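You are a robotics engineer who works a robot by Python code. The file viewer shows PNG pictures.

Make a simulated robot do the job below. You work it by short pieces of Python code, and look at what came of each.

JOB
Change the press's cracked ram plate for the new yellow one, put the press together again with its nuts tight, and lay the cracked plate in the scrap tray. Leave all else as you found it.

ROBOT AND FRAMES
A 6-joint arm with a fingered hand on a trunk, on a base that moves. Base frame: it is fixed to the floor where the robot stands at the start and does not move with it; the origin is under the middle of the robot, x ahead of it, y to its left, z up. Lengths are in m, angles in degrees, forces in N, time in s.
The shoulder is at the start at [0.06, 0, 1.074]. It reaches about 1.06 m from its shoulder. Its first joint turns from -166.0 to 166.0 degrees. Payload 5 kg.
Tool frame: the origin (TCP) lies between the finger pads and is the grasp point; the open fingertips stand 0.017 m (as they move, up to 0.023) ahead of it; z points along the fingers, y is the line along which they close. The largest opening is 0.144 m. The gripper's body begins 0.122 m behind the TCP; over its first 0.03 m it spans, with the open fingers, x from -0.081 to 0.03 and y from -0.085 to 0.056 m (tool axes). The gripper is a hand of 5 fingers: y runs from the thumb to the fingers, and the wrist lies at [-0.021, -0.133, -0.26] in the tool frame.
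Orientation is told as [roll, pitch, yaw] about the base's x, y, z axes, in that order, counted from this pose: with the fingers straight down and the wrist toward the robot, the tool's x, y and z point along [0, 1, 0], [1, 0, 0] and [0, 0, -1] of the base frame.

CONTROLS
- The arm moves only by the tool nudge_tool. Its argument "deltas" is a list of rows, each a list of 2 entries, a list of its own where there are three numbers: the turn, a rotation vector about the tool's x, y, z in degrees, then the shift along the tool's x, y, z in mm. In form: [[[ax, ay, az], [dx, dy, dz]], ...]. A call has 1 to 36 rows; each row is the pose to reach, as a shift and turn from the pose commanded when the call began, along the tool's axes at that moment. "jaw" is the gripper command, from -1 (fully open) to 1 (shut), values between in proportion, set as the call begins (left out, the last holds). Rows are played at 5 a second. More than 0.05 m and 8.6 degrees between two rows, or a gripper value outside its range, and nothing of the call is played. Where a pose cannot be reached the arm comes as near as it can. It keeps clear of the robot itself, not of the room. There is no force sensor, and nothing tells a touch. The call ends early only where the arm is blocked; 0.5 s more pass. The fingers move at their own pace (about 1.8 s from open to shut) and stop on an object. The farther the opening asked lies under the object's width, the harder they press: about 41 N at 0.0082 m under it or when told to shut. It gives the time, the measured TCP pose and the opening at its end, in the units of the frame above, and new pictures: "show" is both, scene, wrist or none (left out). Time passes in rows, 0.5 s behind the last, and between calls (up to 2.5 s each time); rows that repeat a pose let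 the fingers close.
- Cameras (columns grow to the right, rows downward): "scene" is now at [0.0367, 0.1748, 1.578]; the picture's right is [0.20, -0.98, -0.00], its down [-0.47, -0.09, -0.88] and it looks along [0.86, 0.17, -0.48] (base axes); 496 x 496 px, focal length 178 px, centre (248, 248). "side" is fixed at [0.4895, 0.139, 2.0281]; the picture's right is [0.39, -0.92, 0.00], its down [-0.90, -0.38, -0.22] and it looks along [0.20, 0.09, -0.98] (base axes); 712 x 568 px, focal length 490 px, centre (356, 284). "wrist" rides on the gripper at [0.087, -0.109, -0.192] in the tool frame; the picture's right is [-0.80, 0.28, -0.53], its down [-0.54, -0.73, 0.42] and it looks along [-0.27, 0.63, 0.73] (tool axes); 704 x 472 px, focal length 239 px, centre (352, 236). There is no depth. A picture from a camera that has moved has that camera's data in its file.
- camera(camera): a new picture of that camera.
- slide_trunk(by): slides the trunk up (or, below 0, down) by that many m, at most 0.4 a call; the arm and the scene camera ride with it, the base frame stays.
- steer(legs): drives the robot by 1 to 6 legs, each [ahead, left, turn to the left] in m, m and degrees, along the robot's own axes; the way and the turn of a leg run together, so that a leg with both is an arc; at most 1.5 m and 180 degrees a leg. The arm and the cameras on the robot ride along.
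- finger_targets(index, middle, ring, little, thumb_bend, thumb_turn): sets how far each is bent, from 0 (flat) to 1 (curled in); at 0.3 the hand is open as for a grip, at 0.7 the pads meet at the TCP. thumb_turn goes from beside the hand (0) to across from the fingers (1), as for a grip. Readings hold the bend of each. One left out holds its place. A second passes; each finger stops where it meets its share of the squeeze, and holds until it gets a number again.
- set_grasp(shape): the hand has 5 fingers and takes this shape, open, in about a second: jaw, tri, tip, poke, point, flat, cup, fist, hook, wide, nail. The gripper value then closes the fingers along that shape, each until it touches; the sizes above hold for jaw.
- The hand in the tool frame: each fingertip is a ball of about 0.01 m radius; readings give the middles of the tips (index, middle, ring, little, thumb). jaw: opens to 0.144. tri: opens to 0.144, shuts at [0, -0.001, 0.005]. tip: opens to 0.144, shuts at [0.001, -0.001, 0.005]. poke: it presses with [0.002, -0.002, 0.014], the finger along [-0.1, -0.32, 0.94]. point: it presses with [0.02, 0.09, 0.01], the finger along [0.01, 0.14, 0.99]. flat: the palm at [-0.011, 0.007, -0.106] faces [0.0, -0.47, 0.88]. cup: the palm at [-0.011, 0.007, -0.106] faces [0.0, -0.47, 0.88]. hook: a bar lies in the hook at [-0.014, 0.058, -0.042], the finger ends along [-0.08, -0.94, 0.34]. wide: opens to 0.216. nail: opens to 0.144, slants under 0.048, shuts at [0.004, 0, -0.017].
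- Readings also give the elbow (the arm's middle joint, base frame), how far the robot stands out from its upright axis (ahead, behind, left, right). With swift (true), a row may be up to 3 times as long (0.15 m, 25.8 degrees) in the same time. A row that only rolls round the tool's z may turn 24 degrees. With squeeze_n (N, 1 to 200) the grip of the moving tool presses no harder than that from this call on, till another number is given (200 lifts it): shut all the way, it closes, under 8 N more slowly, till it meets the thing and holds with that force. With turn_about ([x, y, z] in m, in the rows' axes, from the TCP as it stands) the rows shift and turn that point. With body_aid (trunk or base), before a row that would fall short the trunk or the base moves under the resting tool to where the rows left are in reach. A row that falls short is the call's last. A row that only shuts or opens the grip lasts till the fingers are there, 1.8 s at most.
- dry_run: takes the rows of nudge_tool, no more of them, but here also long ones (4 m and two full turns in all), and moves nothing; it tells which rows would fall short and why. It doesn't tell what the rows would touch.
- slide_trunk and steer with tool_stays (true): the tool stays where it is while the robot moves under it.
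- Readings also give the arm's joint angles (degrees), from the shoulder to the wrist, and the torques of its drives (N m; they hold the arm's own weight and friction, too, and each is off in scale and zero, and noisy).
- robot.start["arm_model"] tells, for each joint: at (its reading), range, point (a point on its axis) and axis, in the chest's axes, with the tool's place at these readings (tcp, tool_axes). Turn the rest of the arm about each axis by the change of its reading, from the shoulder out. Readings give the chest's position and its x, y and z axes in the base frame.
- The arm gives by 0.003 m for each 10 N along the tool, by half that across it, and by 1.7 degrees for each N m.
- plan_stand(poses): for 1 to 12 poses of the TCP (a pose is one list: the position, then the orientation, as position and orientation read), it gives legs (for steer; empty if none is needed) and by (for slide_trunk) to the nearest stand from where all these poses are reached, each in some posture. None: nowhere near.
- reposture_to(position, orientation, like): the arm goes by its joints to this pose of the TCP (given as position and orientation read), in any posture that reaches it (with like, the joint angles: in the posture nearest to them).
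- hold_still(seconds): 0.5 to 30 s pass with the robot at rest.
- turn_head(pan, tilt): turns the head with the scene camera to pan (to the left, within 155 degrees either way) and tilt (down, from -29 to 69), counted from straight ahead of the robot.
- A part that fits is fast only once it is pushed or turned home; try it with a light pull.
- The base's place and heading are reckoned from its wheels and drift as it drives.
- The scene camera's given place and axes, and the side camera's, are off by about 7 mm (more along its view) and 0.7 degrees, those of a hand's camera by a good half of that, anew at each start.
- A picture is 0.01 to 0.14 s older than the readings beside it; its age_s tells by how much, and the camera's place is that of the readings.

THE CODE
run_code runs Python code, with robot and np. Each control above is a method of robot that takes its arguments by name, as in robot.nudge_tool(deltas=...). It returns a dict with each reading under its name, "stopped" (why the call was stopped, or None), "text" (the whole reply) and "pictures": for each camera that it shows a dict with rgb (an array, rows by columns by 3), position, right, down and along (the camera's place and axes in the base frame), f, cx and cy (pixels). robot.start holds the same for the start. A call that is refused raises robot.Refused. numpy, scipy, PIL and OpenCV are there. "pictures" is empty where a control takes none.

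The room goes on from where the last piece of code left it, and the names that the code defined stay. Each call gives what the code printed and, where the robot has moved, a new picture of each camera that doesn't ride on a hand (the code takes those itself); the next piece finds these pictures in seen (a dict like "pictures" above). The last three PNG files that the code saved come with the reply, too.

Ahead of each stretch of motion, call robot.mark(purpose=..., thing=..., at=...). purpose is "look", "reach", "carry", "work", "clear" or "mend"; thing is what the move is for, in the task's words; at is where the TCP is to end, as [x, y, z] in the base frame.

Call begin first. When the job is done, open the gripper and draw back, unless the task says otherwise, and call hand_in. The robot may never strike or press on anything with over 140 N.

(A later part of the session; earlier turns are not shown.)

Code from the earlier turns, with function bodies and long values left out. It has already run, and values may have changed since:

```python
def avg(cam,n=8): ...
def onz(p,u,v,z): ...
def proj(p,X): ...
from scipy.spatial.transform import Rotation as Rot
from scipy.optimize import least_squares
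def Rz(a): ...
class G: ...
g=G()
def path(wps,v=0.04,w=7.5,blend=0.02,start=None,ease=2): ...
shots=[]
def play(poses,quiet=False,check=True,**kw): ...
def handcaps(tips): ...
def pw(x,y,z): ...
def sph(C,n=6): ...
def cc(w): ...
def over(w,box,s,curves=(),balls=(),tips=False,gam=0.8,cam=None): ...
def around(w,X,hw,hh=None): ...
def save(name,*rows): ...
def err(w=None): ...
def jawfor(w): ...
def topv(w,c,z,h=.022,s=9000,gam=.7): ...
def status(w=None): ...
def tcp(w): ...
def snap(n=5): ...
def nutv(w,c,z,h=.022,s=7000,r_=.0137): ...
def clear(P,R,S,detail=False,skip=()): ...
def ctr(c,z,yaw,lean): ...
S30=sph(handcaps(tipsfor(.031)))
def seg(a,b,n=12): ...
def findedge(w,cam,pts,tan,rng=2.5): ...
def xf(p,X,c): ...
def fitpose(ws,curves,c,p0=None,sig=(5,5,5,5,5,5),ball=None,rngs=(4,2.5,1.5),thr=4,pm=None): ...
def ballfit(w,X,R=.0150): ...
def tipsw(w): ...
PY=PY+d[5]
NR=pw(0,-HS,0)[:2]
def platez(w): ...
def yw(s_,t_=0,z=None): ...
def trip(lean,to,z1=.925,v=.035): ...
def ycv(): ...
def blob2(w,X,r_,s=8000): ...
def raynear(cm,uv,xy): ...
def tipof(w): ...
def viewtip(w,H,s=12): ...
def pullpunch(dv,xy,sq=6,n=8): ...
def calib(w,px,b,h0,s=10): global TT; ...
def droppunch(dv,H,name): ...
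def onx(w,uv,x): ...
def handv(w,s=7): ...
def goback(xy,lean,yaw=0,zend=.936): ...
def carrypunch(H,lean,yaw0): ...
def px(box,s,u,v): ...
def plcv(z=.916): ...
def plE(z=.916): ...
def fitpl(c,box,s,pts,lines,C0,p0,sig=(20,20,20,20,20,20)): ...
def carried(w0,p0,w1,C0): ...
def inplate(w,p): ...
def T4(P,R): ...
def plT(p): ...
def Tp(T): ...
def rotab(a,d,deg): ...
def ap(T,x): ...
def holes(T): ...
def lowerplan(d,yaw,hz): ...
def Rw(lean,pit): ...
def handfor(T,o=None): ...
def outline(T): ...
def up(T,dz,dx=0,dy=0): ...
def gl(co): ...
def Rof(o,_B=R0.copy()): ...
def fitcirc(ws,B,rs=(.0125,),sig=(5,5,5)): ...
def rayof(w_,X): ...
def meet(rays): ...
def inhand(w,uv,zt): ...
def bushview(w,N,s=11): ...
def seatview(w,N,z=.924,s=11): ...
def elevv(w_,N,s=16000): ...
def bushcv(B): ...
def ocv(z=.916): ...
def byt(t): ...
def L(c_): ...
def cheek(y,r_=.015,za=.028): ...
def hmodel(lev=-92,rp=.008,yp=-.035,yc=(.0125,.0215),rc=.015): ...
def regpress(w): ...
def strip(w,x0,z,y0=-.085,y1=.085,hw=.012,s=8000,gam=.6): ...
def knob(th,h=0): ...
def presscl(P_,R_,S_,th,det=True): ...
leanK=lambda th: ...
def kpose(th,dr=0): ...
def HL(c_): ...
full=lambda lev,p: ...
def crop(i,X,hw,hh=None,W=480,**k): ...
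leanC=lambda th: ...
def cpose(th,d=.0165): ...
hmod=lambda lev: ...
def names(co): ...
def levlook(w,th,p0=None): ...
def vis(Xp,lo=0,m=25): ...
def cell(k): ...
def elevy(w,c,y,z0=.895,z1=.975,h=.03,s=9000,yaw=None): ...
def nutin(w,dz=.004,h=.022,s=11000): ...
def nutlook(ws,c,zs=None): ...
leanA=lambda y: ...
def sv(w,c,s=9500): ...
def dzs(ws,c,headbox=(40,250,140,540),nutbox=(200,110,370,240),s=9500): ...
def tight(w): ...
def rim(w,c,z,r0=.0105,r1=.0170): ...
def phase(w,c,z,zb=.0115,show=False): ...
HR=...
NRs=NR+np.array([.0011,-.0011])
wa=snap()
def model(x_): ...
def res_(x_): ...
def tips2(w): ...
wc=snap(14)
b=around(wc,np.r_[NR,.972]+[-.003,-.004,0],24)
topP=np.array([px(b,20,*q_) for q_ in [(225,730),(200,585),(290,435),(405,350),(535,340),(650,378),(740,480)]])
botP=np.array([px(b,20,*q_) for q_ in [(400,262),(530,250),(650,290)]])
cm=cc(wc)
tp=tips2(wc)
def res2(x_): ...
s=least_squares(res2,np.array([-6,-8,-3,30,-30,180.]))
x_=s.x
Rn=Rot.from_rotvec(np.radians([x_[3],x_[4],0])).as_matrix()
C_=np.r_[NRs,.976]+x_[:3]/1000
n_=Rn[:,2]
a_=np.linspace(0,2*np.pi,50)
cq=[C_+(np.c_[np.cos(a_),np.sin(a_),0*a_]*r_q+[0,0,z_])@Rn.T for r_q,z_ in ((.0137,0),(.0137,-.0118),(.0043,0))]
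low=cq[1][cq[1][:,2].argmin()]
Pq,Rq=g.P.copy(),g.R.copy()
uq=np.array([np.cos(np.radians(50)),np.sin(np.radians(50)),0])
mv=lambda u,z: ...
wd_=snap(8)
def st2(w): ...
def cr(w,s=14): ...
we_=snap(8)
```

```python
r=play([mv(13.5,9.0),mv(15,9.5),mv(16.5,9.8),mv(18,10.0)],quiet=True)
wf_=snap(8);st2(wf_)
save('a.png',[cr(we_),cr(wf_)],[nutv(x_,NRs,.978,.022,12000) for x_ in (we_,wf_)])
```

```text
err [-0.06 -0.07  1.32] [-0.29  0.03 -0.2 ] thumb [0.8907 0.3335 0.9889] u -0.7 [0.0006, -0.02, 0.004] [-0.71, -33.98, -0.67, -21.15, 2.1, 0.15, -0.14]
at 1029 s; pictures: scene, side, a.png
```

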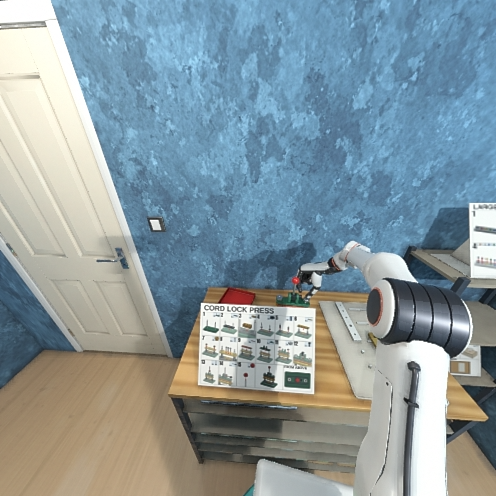

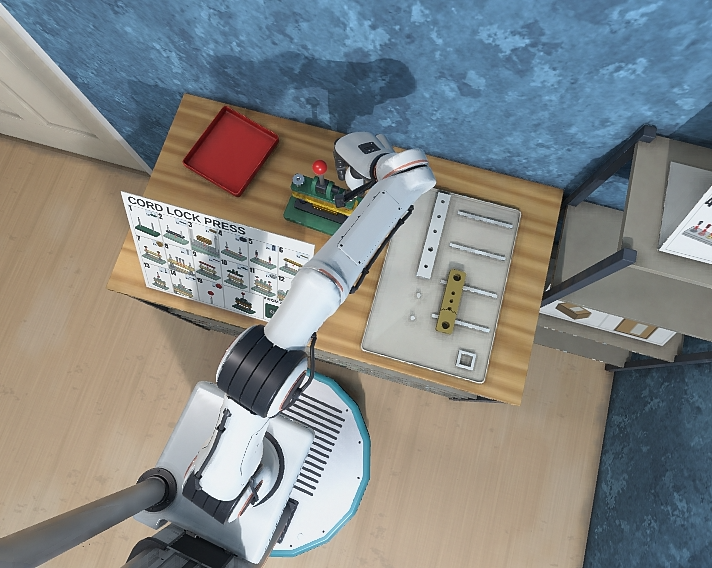

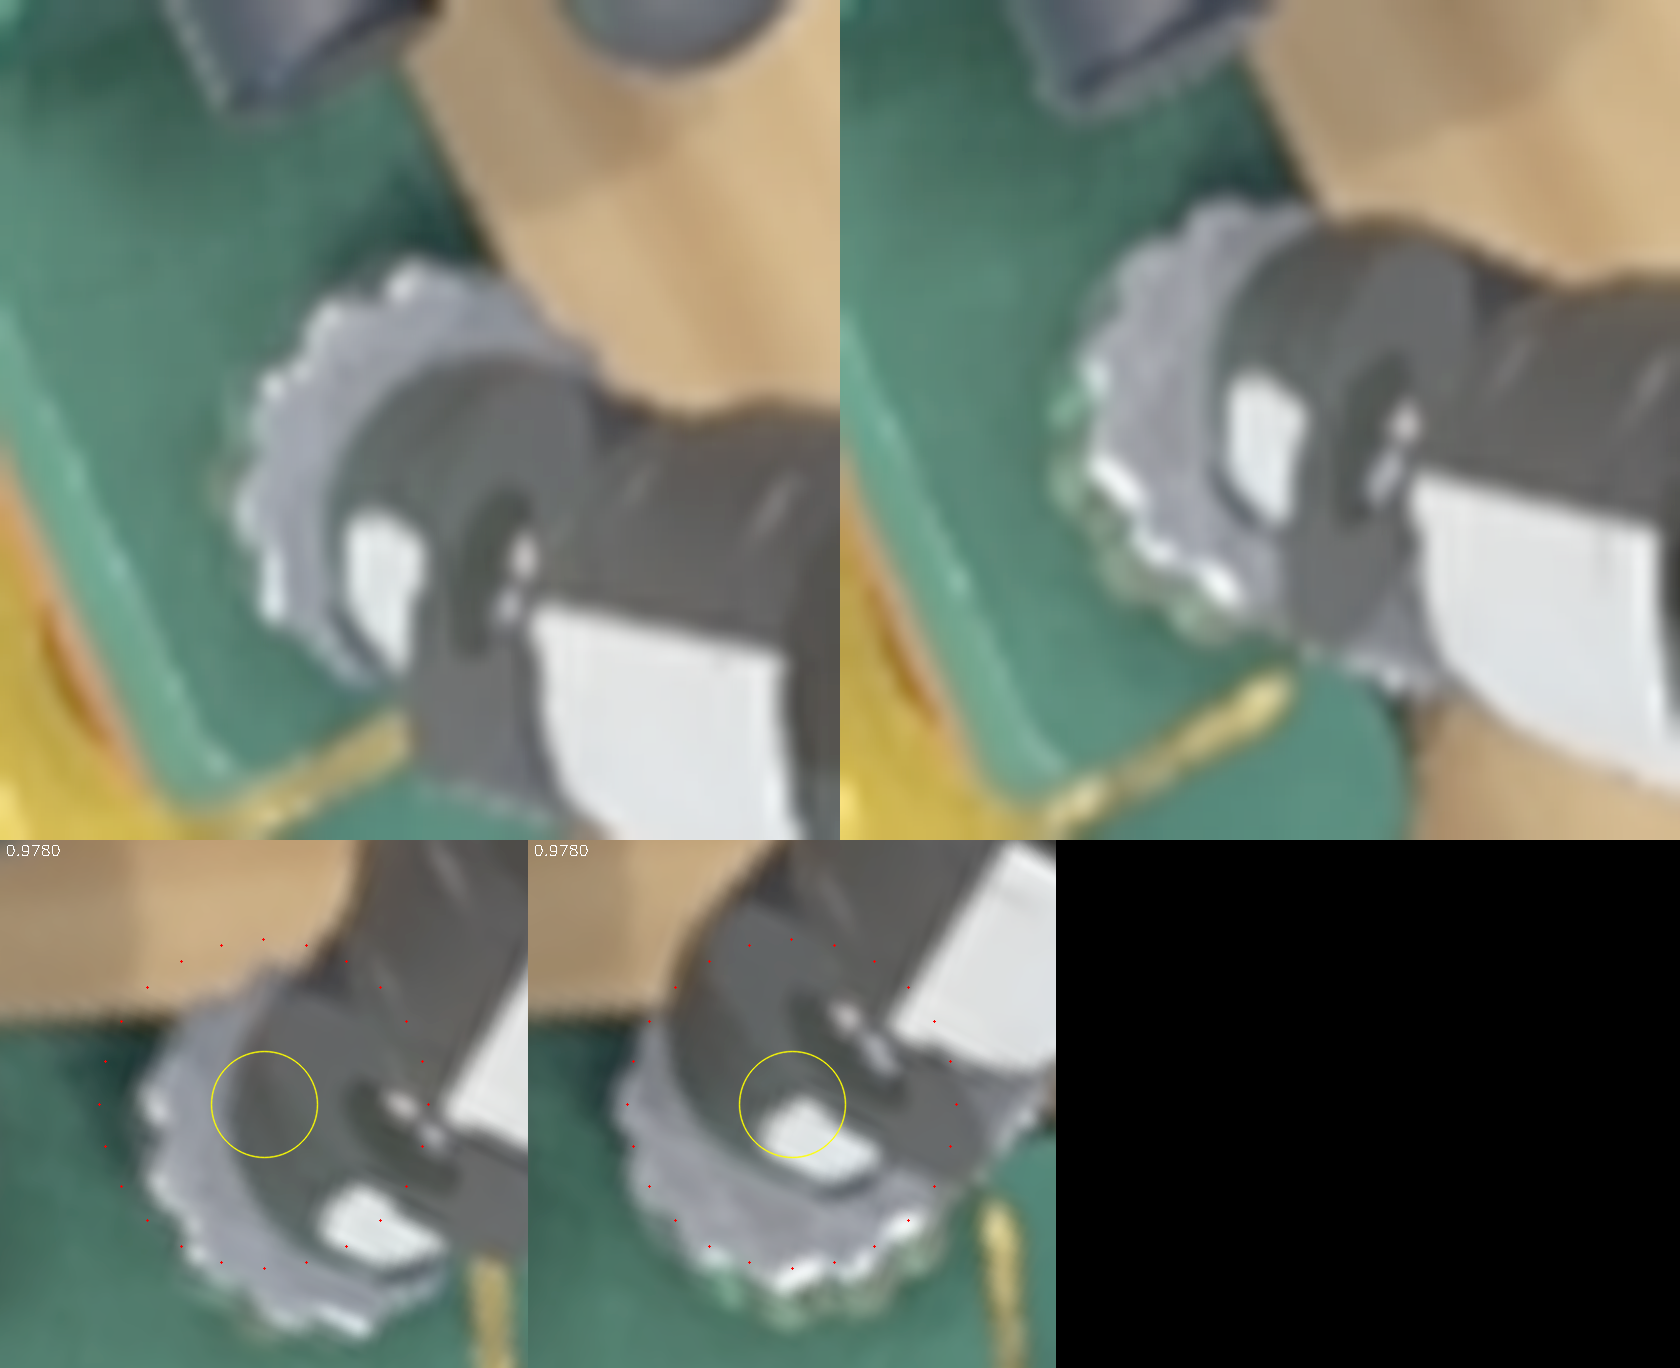

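```python
CQ=pw(0,-.062,.96)
def nutfit(w,c,z,amin=0,amax=360,p0=(0,0)):
    a=np.radians(np.arange(amin,amax,5.));cv_=np.c_[c[0]+.0133*np.cos(a),c[1]+.0133*np.sin(a),np.full(len(a),z)]
    p,sg,m=fitpose([w],[cv_],np.r_[c,z],p0=[*p0,0,0,0,0],sig=(3,3,.02,.01,.01,.01),rngs=(2.5,1.5,1.5));return np.array(c)+p[:2]/1000
NR0=np.array([.89,.3991])-Rz(4.25)[:2,1]*.062
ims=[]
for i in (11,13,24,36,38):
    x_=shots[i];p,sg,m=fitpose([x_],HR[:6],CQ,p0=[5.5,.5,0,0,0,1.3],sig=(3,3,.4,.05,.05,.5),rngs=(3,2,1.2))
    zt_={11:.9725,13:.9728,24:.9753,36:.977,38:.977}[i]
    c_f=NR+p[:2]/1000;print(i,p.round(2),round(m,2),'NR0-fit',((NR0-c_f)*1000).round(1),'nut-fit',((nutfit(x_,c_f,zt_)-c_f)*1000).round(1));ims.append(nutv(x_,c_f,zt_,s=8500))
p,sg,m=fitpose([wf_],HR[:6],CQ,p0=[1.5,-1.8,0,0,0,.4],sig=(3,3,.4,.05,.05,.5),rngs=(3,2,1.2));c_f=NR+p[:2]/1000;print(p.round(2),c_f)
save('a.png',ims,[nutv(wf_,c_f,z_,s=8500) for z_ in (.977,.979,.981)]+[nutv(wa,c_f,.983,s=8500)])
```

```text
11 [ 5.42  0.75 -0.12  0.01 -0.01  1.18] 0.29 NR0-fit [-0.7  1.2] nut-fit [0.  0.8]
13 [ 5.13  0.35 -0.14  0.01 -0.01  1.27] 0.26 NR0-fit [-0.4  1.6] nut-fit [-0.1  0.6]
24 [ 5.03  0.51 -0.11  0.01 -0.01  1.21] 0.26 NR0-fit [-0.3  1.4] nut-fit [-0.4  1.2]
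36 [ 5.24  0.65 -0.05  0.01 -0.01  1.29] 0.27 NR0-fit [-0.5  1.3] nut-fit [-0.9  0.6]
38 [ 5.2   0.56  0.01  0.   -0.01  1.19] 0.28 NR0-fit [-0.4  1.4] nut-fit [0.8 2.6]
[ 1.25 -1.61 -0.15  0.01 -0.    0.39] [0.8911 0.3337]
at 1029 s; pictures: a.png
```

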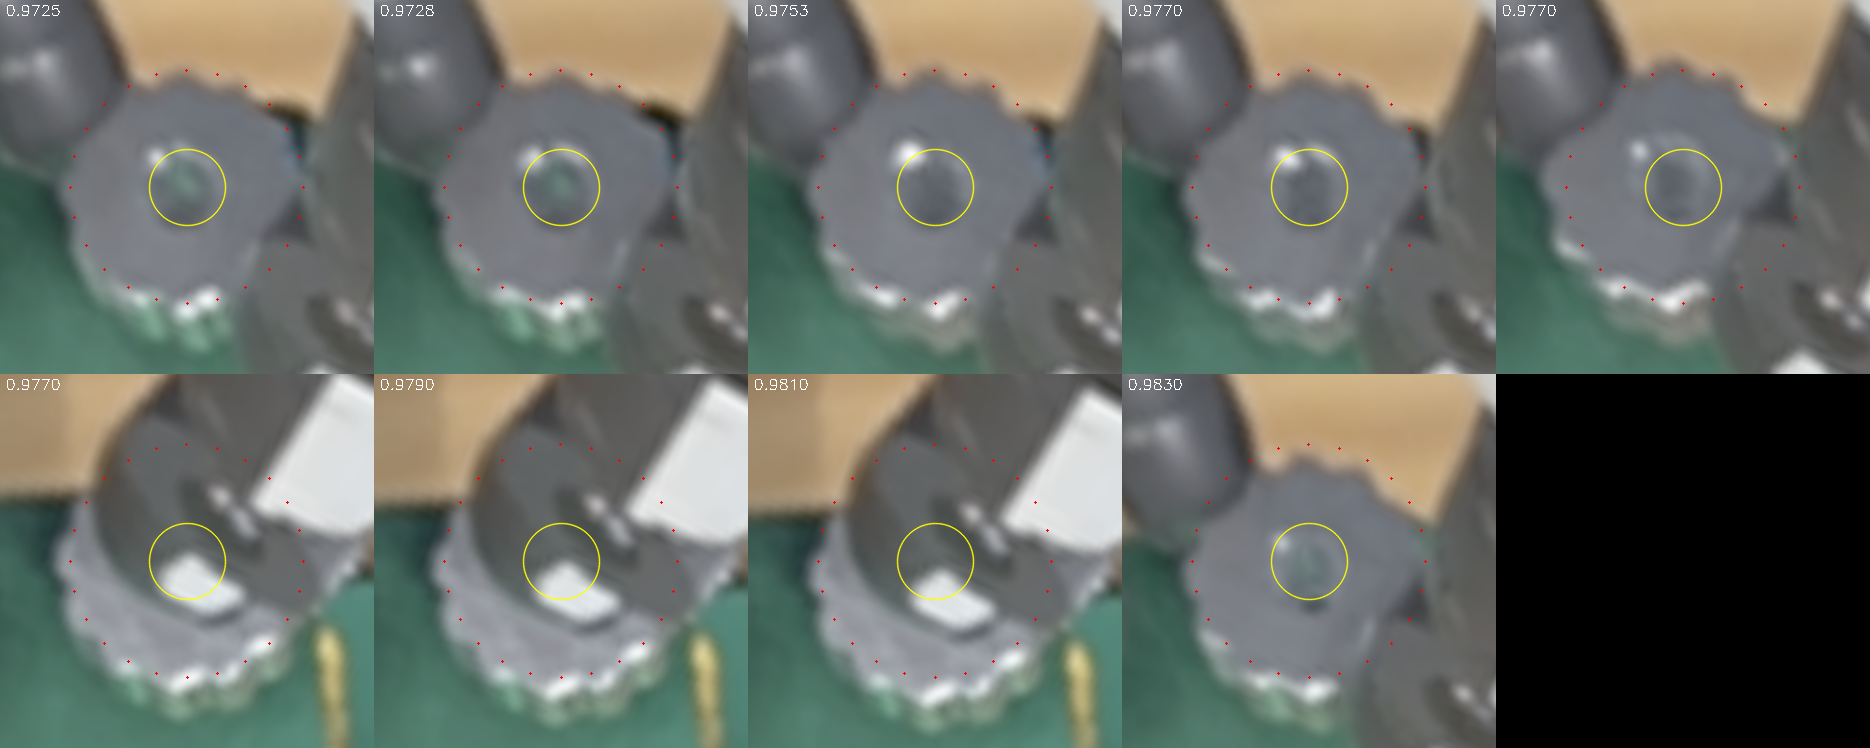

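```python
Sx=sph(handcaps(wf_['r']['fingertips']));P_,R_=tcp(wf_)
print(clear(P_,R_,Sx,True,('table',)),clear(P_,R_,Sx,True,('table','pin','cheek')))
uvb,db=ballfit(wf_,knob(0),.0155);print(uvb,proj(cc(wf_),knob(0)));uvb,db=ballfit(wa,knob(0),.0155);print(uvb,proj(cc(wa),knob(0)))
sc_=avg('scene',10);u2,v2=proj(sc_,np.r_[NR,.97]);bb=(int(u2)-26,int(v2)-20,int(u2)+14,int(v2)+12)
# size of the nut: rim radius at assumed heights, now and in the old picture
def rimr(w,c,z,a0,a1):
    out=[]
    a=np.radians(np.arange(a0,a1,3.));cv_=np.c_[c[0]+.0133*np.cos(a),c[1]+.0133*np.sin(a),np.full(len(a),z)]
    T_=np.gradient(cv_,axis=0);T_/=np.linalg.norm(T_,axis=1)[:,None];e,nr,gm=findedge(w,cc(w),cv_,T_,2.5)
    Q=np.array([onz(cc(w),*q_,z) for q_ in e])[:,:2];s=least_squares(lambda x_:np.linalg.norm(Q-x_[:2],axis=1)*1000-x_[2],[*c,13.],loss='soft_l1',f_scale=.4);return (s.x[:2]-c)*1000,s.x[2]
save('a.png',[over(wf_,(230,150,450,370),4,hmod(0),[(knob(0),.0155)],tips=True),over(sc_,bb,22)])
```

```text
(0.0128, 'cheek', 2) (0.0284, 'ball', 12)
[347.2925 196.6707] [347.2587 194.8679]
[360.3215 176.925 ] [360.2908 174.5731]
at 1029 s; pictures: a.png
```

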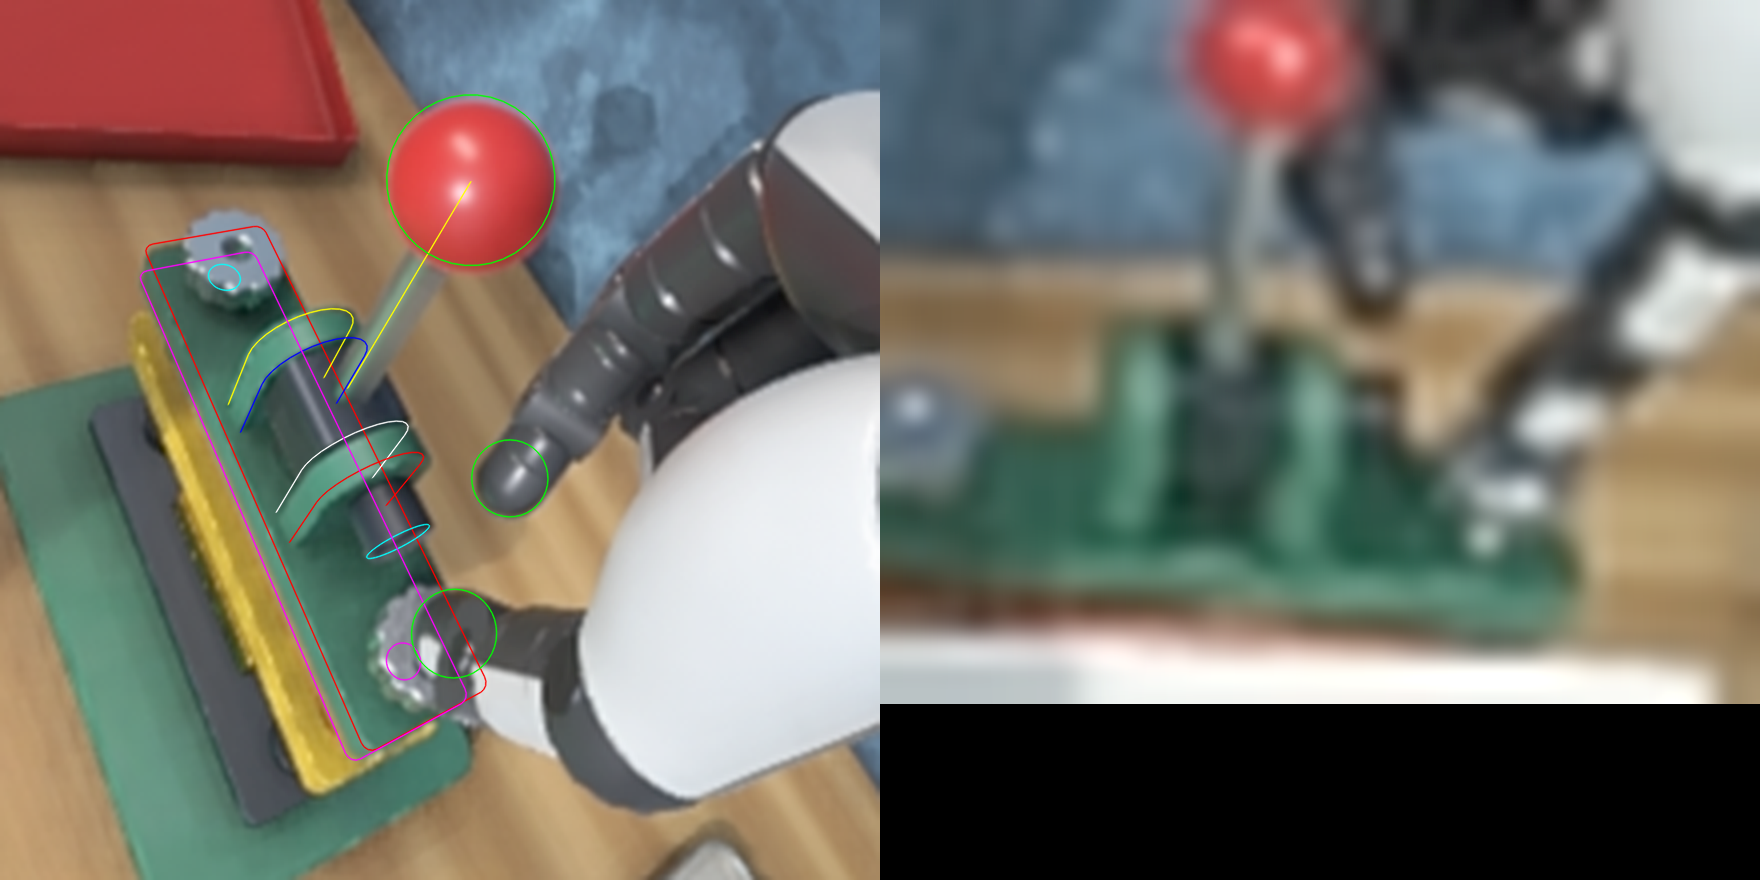

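```python
Tc=g.P+g.R@np.array(wf_['r']['fingertips'][4]);Pq,Rq=g.P.copy(),g.R.copy()
def spin(a,dz=0,d=(0,0)):
    Q=Rz(a);return (Tc+Q@(Pq-Tc)+[d[0],d[1],dz],Q@Rq)
ps=[spin(a_,dz_) for a_,dz_ in ((-4,.0004),(-12,.0007),(-20,.0008),(-28,.0008),(-36,.0008),(-42,.0008))]
print([clear(P_,R_,Sx,True,('table',))[:2] for P_,R_ in ps])
robot.mark(purpose="mend",thing="right nut",at=[float(v) for v in ps[-1][0]])
r=play(ps,quiet=True)
wg_=snap(8);st2(wg_)
NRs=np.array([.8909,.3345])
save('a.png',[cr(wf_,11),cr(wg_,11)],[nutv(wg_,NRs,z_,s=10000) for z_ in (.977,.981)]+[nutv(shots[33],NR0,.9767,s=10000)])
```

```text
[(0.0149, 'pin'), (0.0149, 'pin'), (0.0149, 'pin'), (0.0149, 'pin'), (0.0149, 'pin'), (0.0149, 'pin')]
err [ 1.1   0.95 -0.02] [0.03 0.26 0.2 ] thumb [0.896  0.3342 0.9901] u 3.3 [0.0005, -0.0159, 0.0022] [0.54, -32.36, -0.64, -23.42, 0.71, -1.24, -0.11]
at 1030 s; pictures: scene, side, a.png
```

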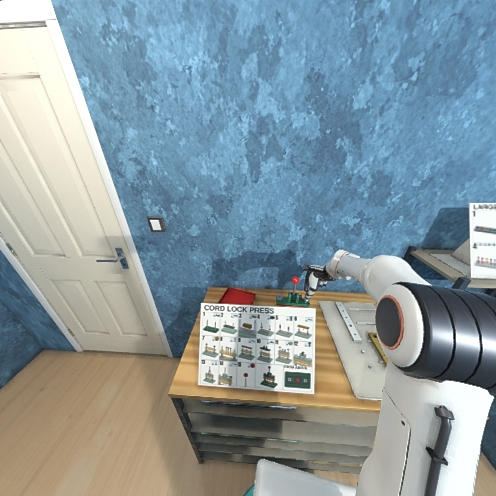

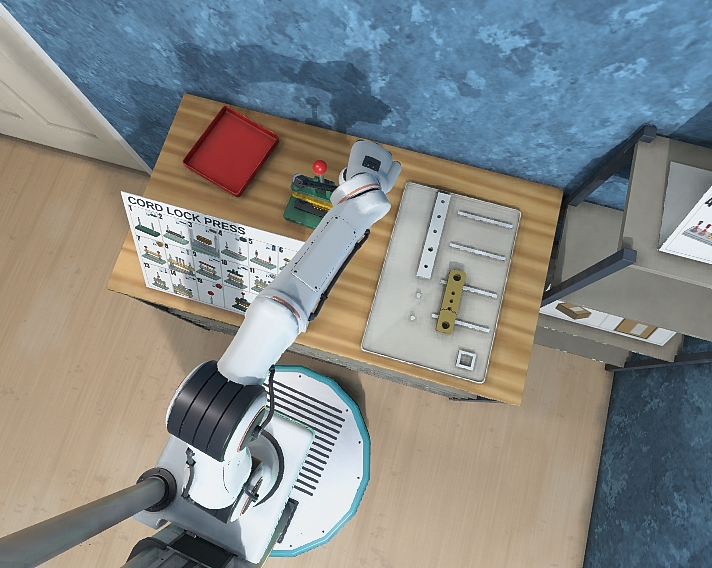

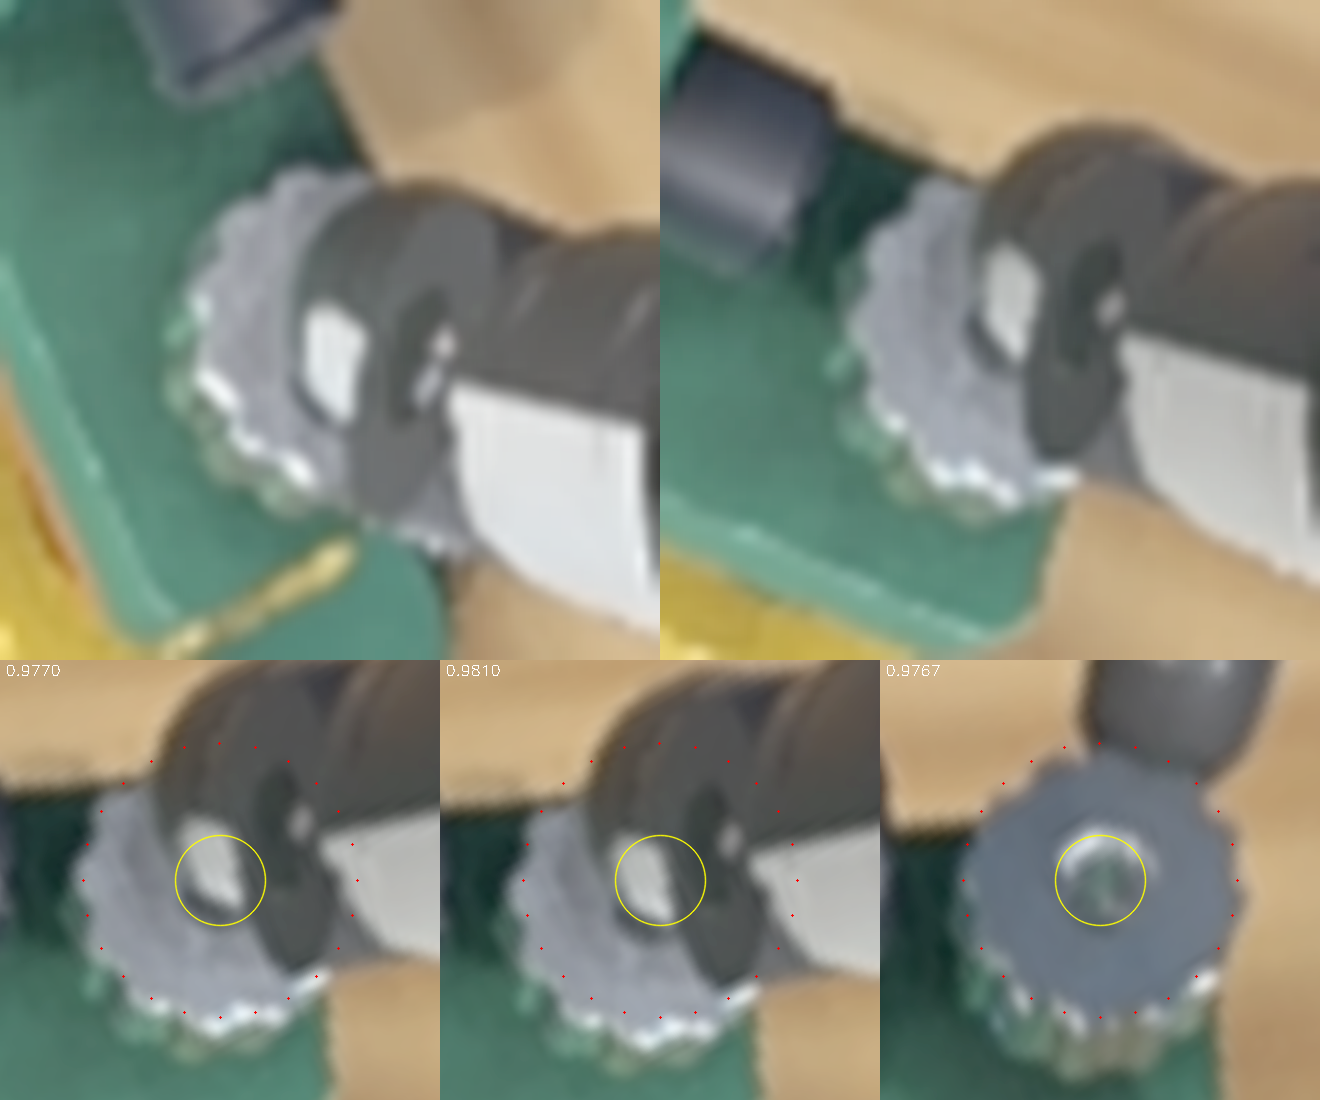

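```python
HR2=[HL(seg([-.019,-.072,0],[-.019,.03,0],30)),HL(seg([-.016,-.078,0],[-.008,-.078,0],6)),HL(seg([.019,-.05,0],[.019,-.04,0],6)),HL(seg([-.015,-.0215,.002],[-.015,-.0215,.026],10)),seg(pw(-.02,-.072,.916),pw(-.02,.02,.916),20),seg(pw(-.02,-.072,.902),pw(-.02,.02,.902),20)]
ims=[]
for x_,p0_ in ((wg_,[1,-1,0,0,0,.3]),(shots[33],[5,1,0,0,0,1.2]),(shots[27],[5,1,0,0,0,1.2]),(shots[29],[5,1,0,0,0,1.2])):
    p,sg,m=fitpose([x_],HR2,CQ,p0=p0_,sig=(3,3,.4,.05,.05,.5),rngs=(3,2,1.2));c_f=NR+p[:2]/1000;print(p.round(2),sg.round(2),c_f)
    ims.append(nutv(x_,c_f,.977 if x_ is wg_ else .9765,s=10000))
    if x_ is wg_: im2=over(x_,around(x_,pw(0,-.05,.96),55),7,[xf(p,c_,CQ) for c_ in HR2],tips=True)
save('a.png',ims,[im2,over(shots[33],around(shots[33],pw(0,-.05,.96),55),7,tips=True)])
```

```text
[ 0.97 -2.42  0.    0.    0.01  0.53] [0.18 0.22 0.39 0.05 0.05 0.17] [0.8908 0.3329]
[ 4.6  -0.17 -0.09  0.   -0.01  1.07] [0.24 0.22 0.39 0.05 0.05 0.19] [0.8944 0.3352]
[ 4.34 -0.41 -0.12  0.   -0.01  0.88] [0.23 0.21 0.39 0.05 0.05 0.2 ] [0.8942 0.3349]
[ 4.67 -0.31 -0.12  0.   -0.01  1.11] [0.25 0.21 0.38 0.05 0.05 0.22] [0.8945 0.335 ]
at 1030 s; pictures: a.png
```

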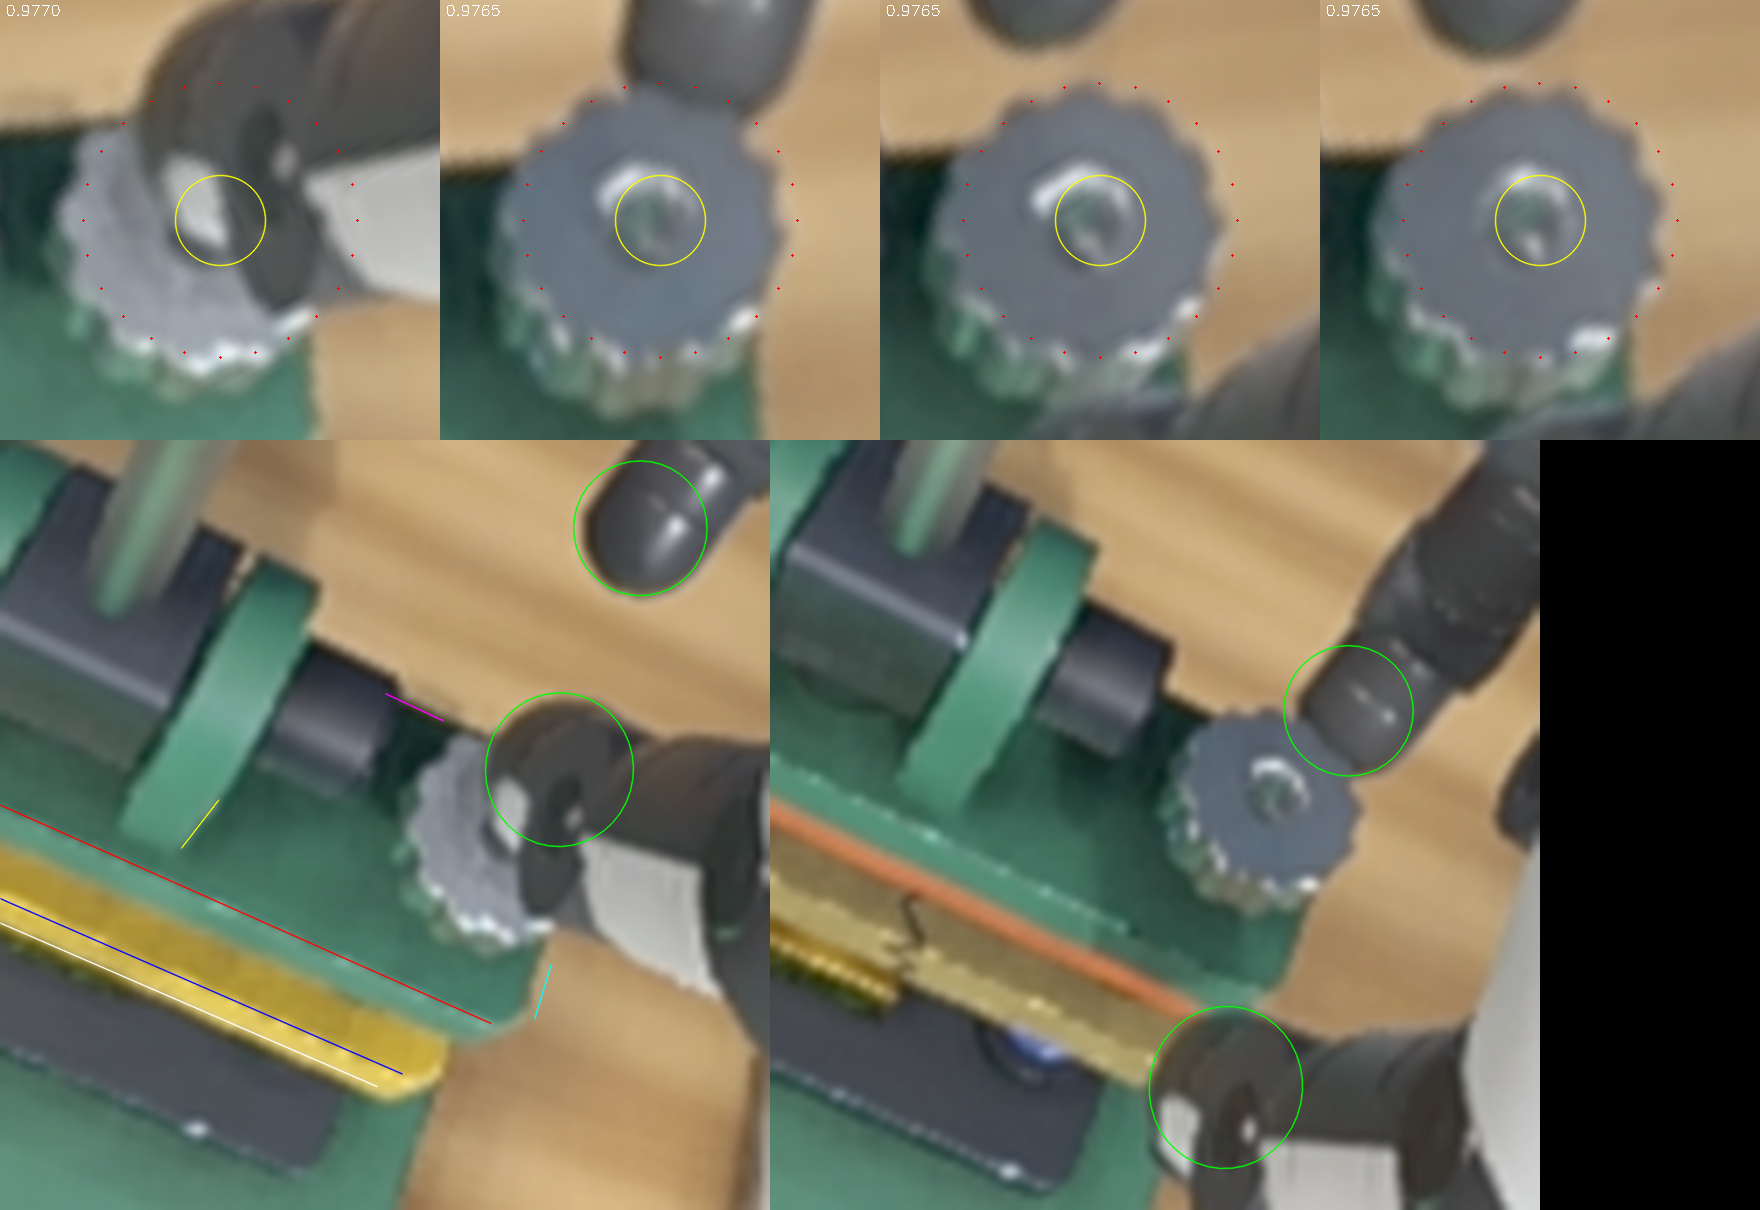

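```python
Pq,Rq=g.P.copy(),g.R.copy()
r=play([(Pq+np.array(d_)/1000,Rq) for d_ in ([.7,-.2,0],[1.4,-.5,-.1],[2.1,-.7,-.2],[2.6,-.9,-.3])],quiet=True)
wh_=snap(8);st2(wh_)
def regv(x_,z=.977,p0_=[1,-2,0,0,0,.5]):
    p,sg,m=fitpose([x_],HR2,CQ,p0=p0_,sig=(3,3,.4,.05,.05,.5),rngs=(3,2,1.2));c_f=NR+p[:2]/1000+[0,.0012];return nutv(x_,c_f,z,s=10000)
save('a.png',[cr(wg_,11),cr(wh_,11)],[regv(wg_),regv(wh_),regv(shots[33],.9765,[5,0,0,0,0,1.1])])
```

```text
err [-0.37  1.34 -0.02] [-0.16  0.19  0.3 ] thumb [0.8965 0.3342 0.9889] u 3.4 [0.0009, -0.0165, 0.0032] [0.51, -29.88, -0.75, -22.74, 0.62, -1.46, 0.0]
at 1031 s; pictures: scene, side, a.png
```

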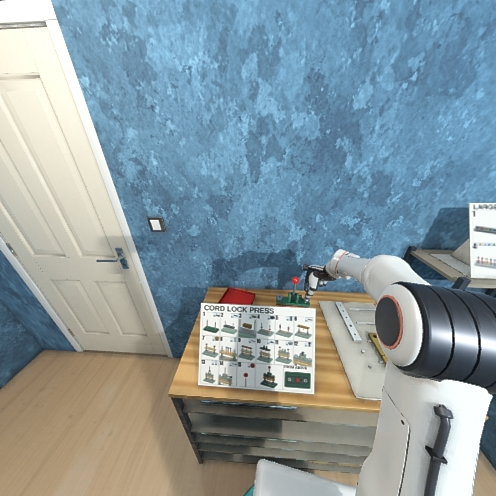

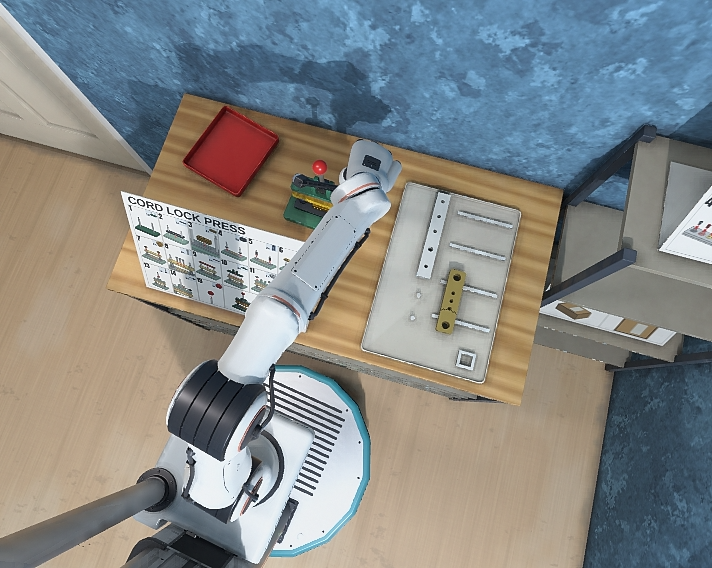

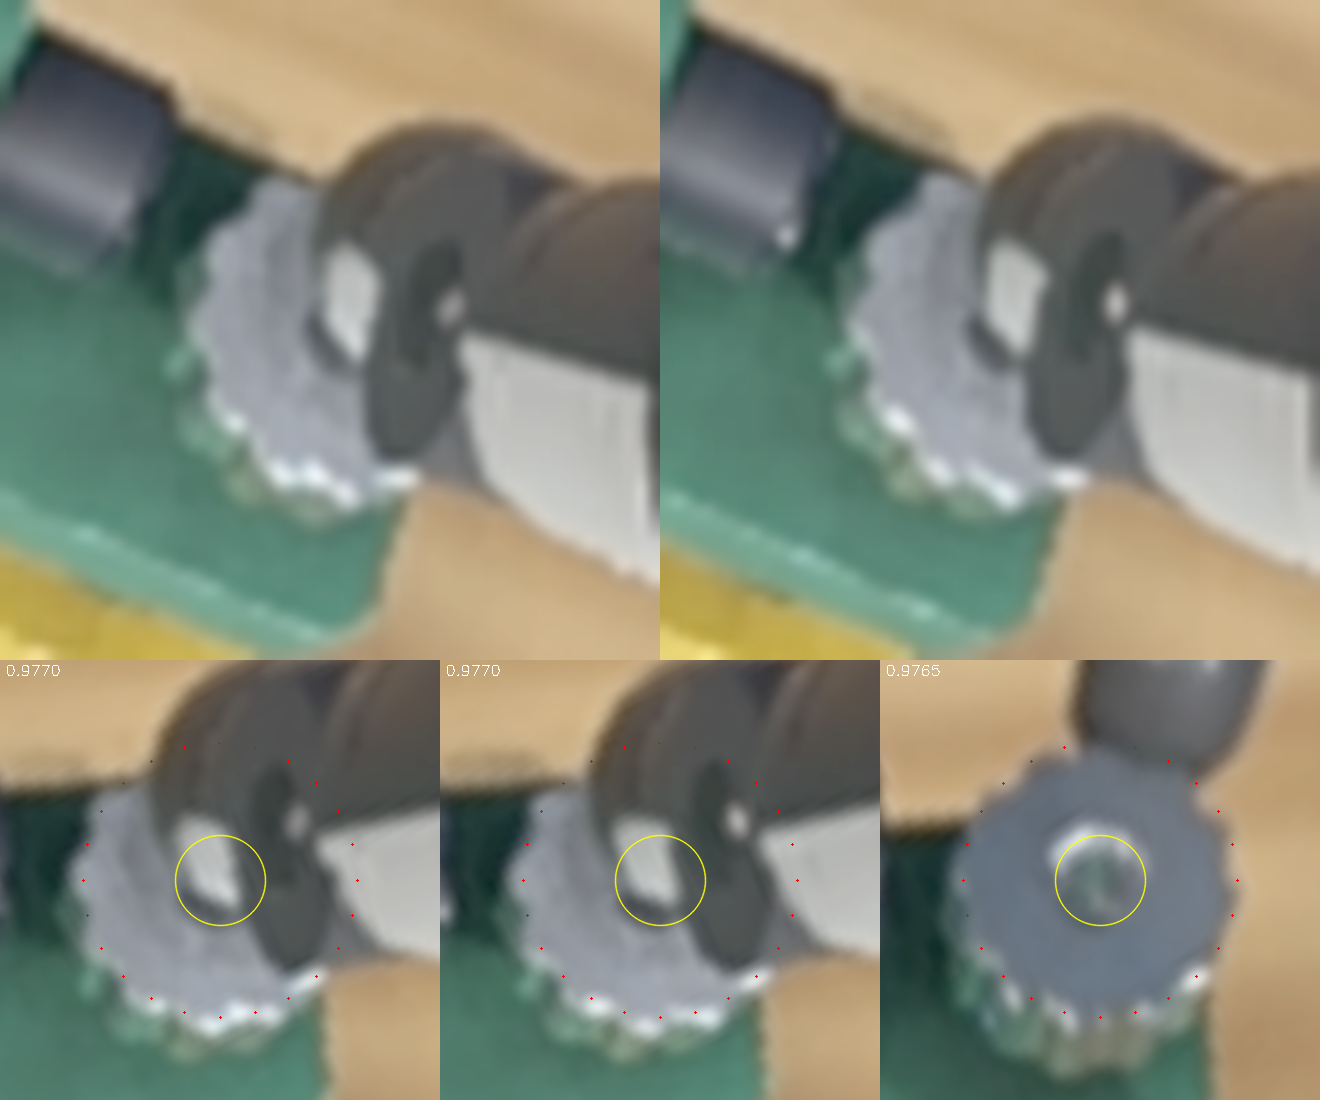

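```python
for x_ in (wf_,wg_,shots[33]):
    d=cc(x_)['position']-np.r_[NRs,.977];print(d,d[:2]/d[2]*11)
Pq=g.P.copy()
r=play([(Pq+np.array(d_)/1000,Rq) for d_ in ([-.6,.2,1.2],[-1.2,.4,2.4],[-1.6,.5,3.6],[-2.5,.5,5.5],[-5,.5,7.5])],quiet=True)
wi_=snap(8);st2(wi_)
save('a.png',[cr(wh_,11),cr(wi_,11)],[regv(wh_),regv(wi_),regv(shots[33],.9765,[5,0,0,0,0,1.1])])
```

```text
[-0.1031 -0.0241  0.2215] [-5.1202 -1.1976]
[-0.0912  0.0501  0.2213] [-4.5316  2.4926]
[-0.1205  0.0442  0.2072] [-6.3952  2.3445]
err [-0.23  1.57 -1.9 ] [-0.13  0.1   0.29] thumb [0.8917 0.335  0.9945] u 0.8 [0.0009, -0.0165, 0.0032] [0.62, -34.19, -0.24, -25.0, 0.83, -1.39, -0.04]
at 1033 s; pictures: scene, side, a.png
```

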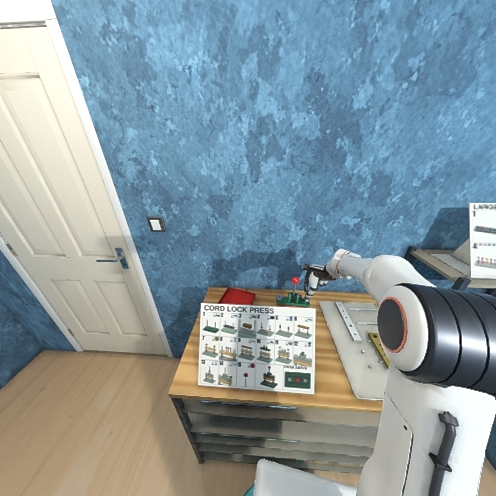

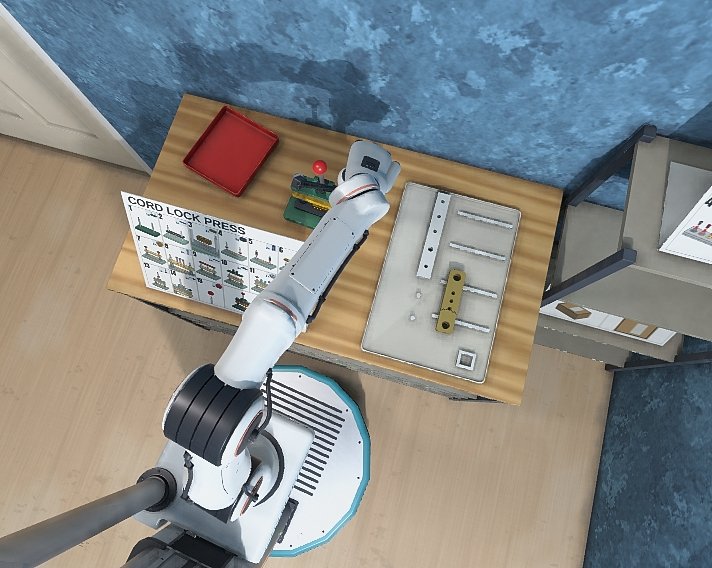

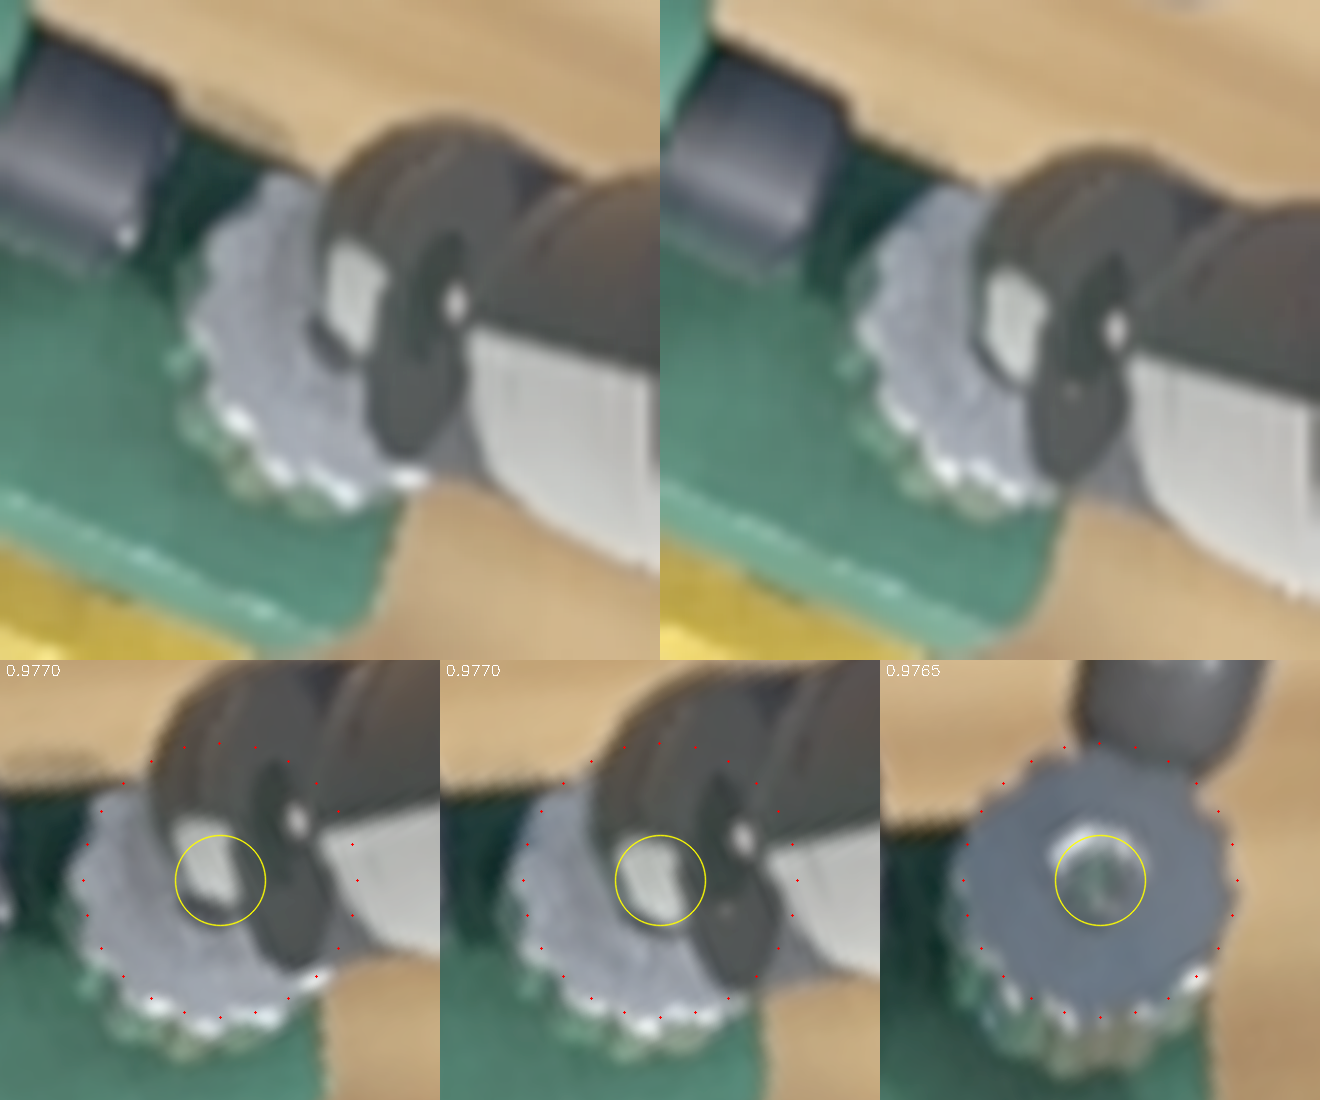

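```python
cSR=NRs+np.array([.0008,-.0011])
ps=[(g.P+[-.002,0,.003],g.R)]+path([ctr(NRs+[.004,-.001],1.002,15,10),ctr(cSR+[0,-.001],.997,40,10)],start=(g.P+[-.002,0,.003],g.R),v=.02,blend=.008)
print([clear(P_,R_,S30,True,('table',))[:2] for P_,R_ in ps])
robot.mark(purpose="reach",thing="right nut",at=[float(NRs[0]),float(NRs[1]),.979])
r=play(ps,jaw=jawfor(.036),quiet=True);print(r['shape'],r['bend'])
wj_=snap(8);status()
p,sg,m=fitpose([wj_],HR[:6],CQ,p0=[1.5,-1.8,0,0,0,.4],sig=(3,3,.4,.05,.05,.5),rngs=(3,2,1.2));c_f=NR+p[:2]/1000+[-.0002,.0008];print(c_f)
save('a.png',[cr(wj_,11),nutv(wj_,c_f,.977,s=12000)])
```

```text
[(0.0201, 'pin'), (0.022, 'pin'), (0.0258, 'pin'), (0.0275, 'pin'), (0.0233, 'pin'), (0.0194, 'pin'), (0.0155, 'pin'), (0.0127, 'pin'), (0.0114, 'pin')]
tip [0.59, 0.93, 0.95, 0.96, 0.59, 1.0]
err [-0.32  1.78 -1.58] [ 0.13 -0.03  0.07] tips [0.0001, 0.0277, 0.0061] [-0.0009, -0.0303, 0.0043] mid [0.8914 0.333  0.9951] dz -1.5 gap 58.0 ang 41.4 tq [0.32, -37.02, -0.26, -24.14, 2.0, 0.37, 0.0]
[0.891  0.3346]
at 1035 s; pictures: scene, side, a.png
```

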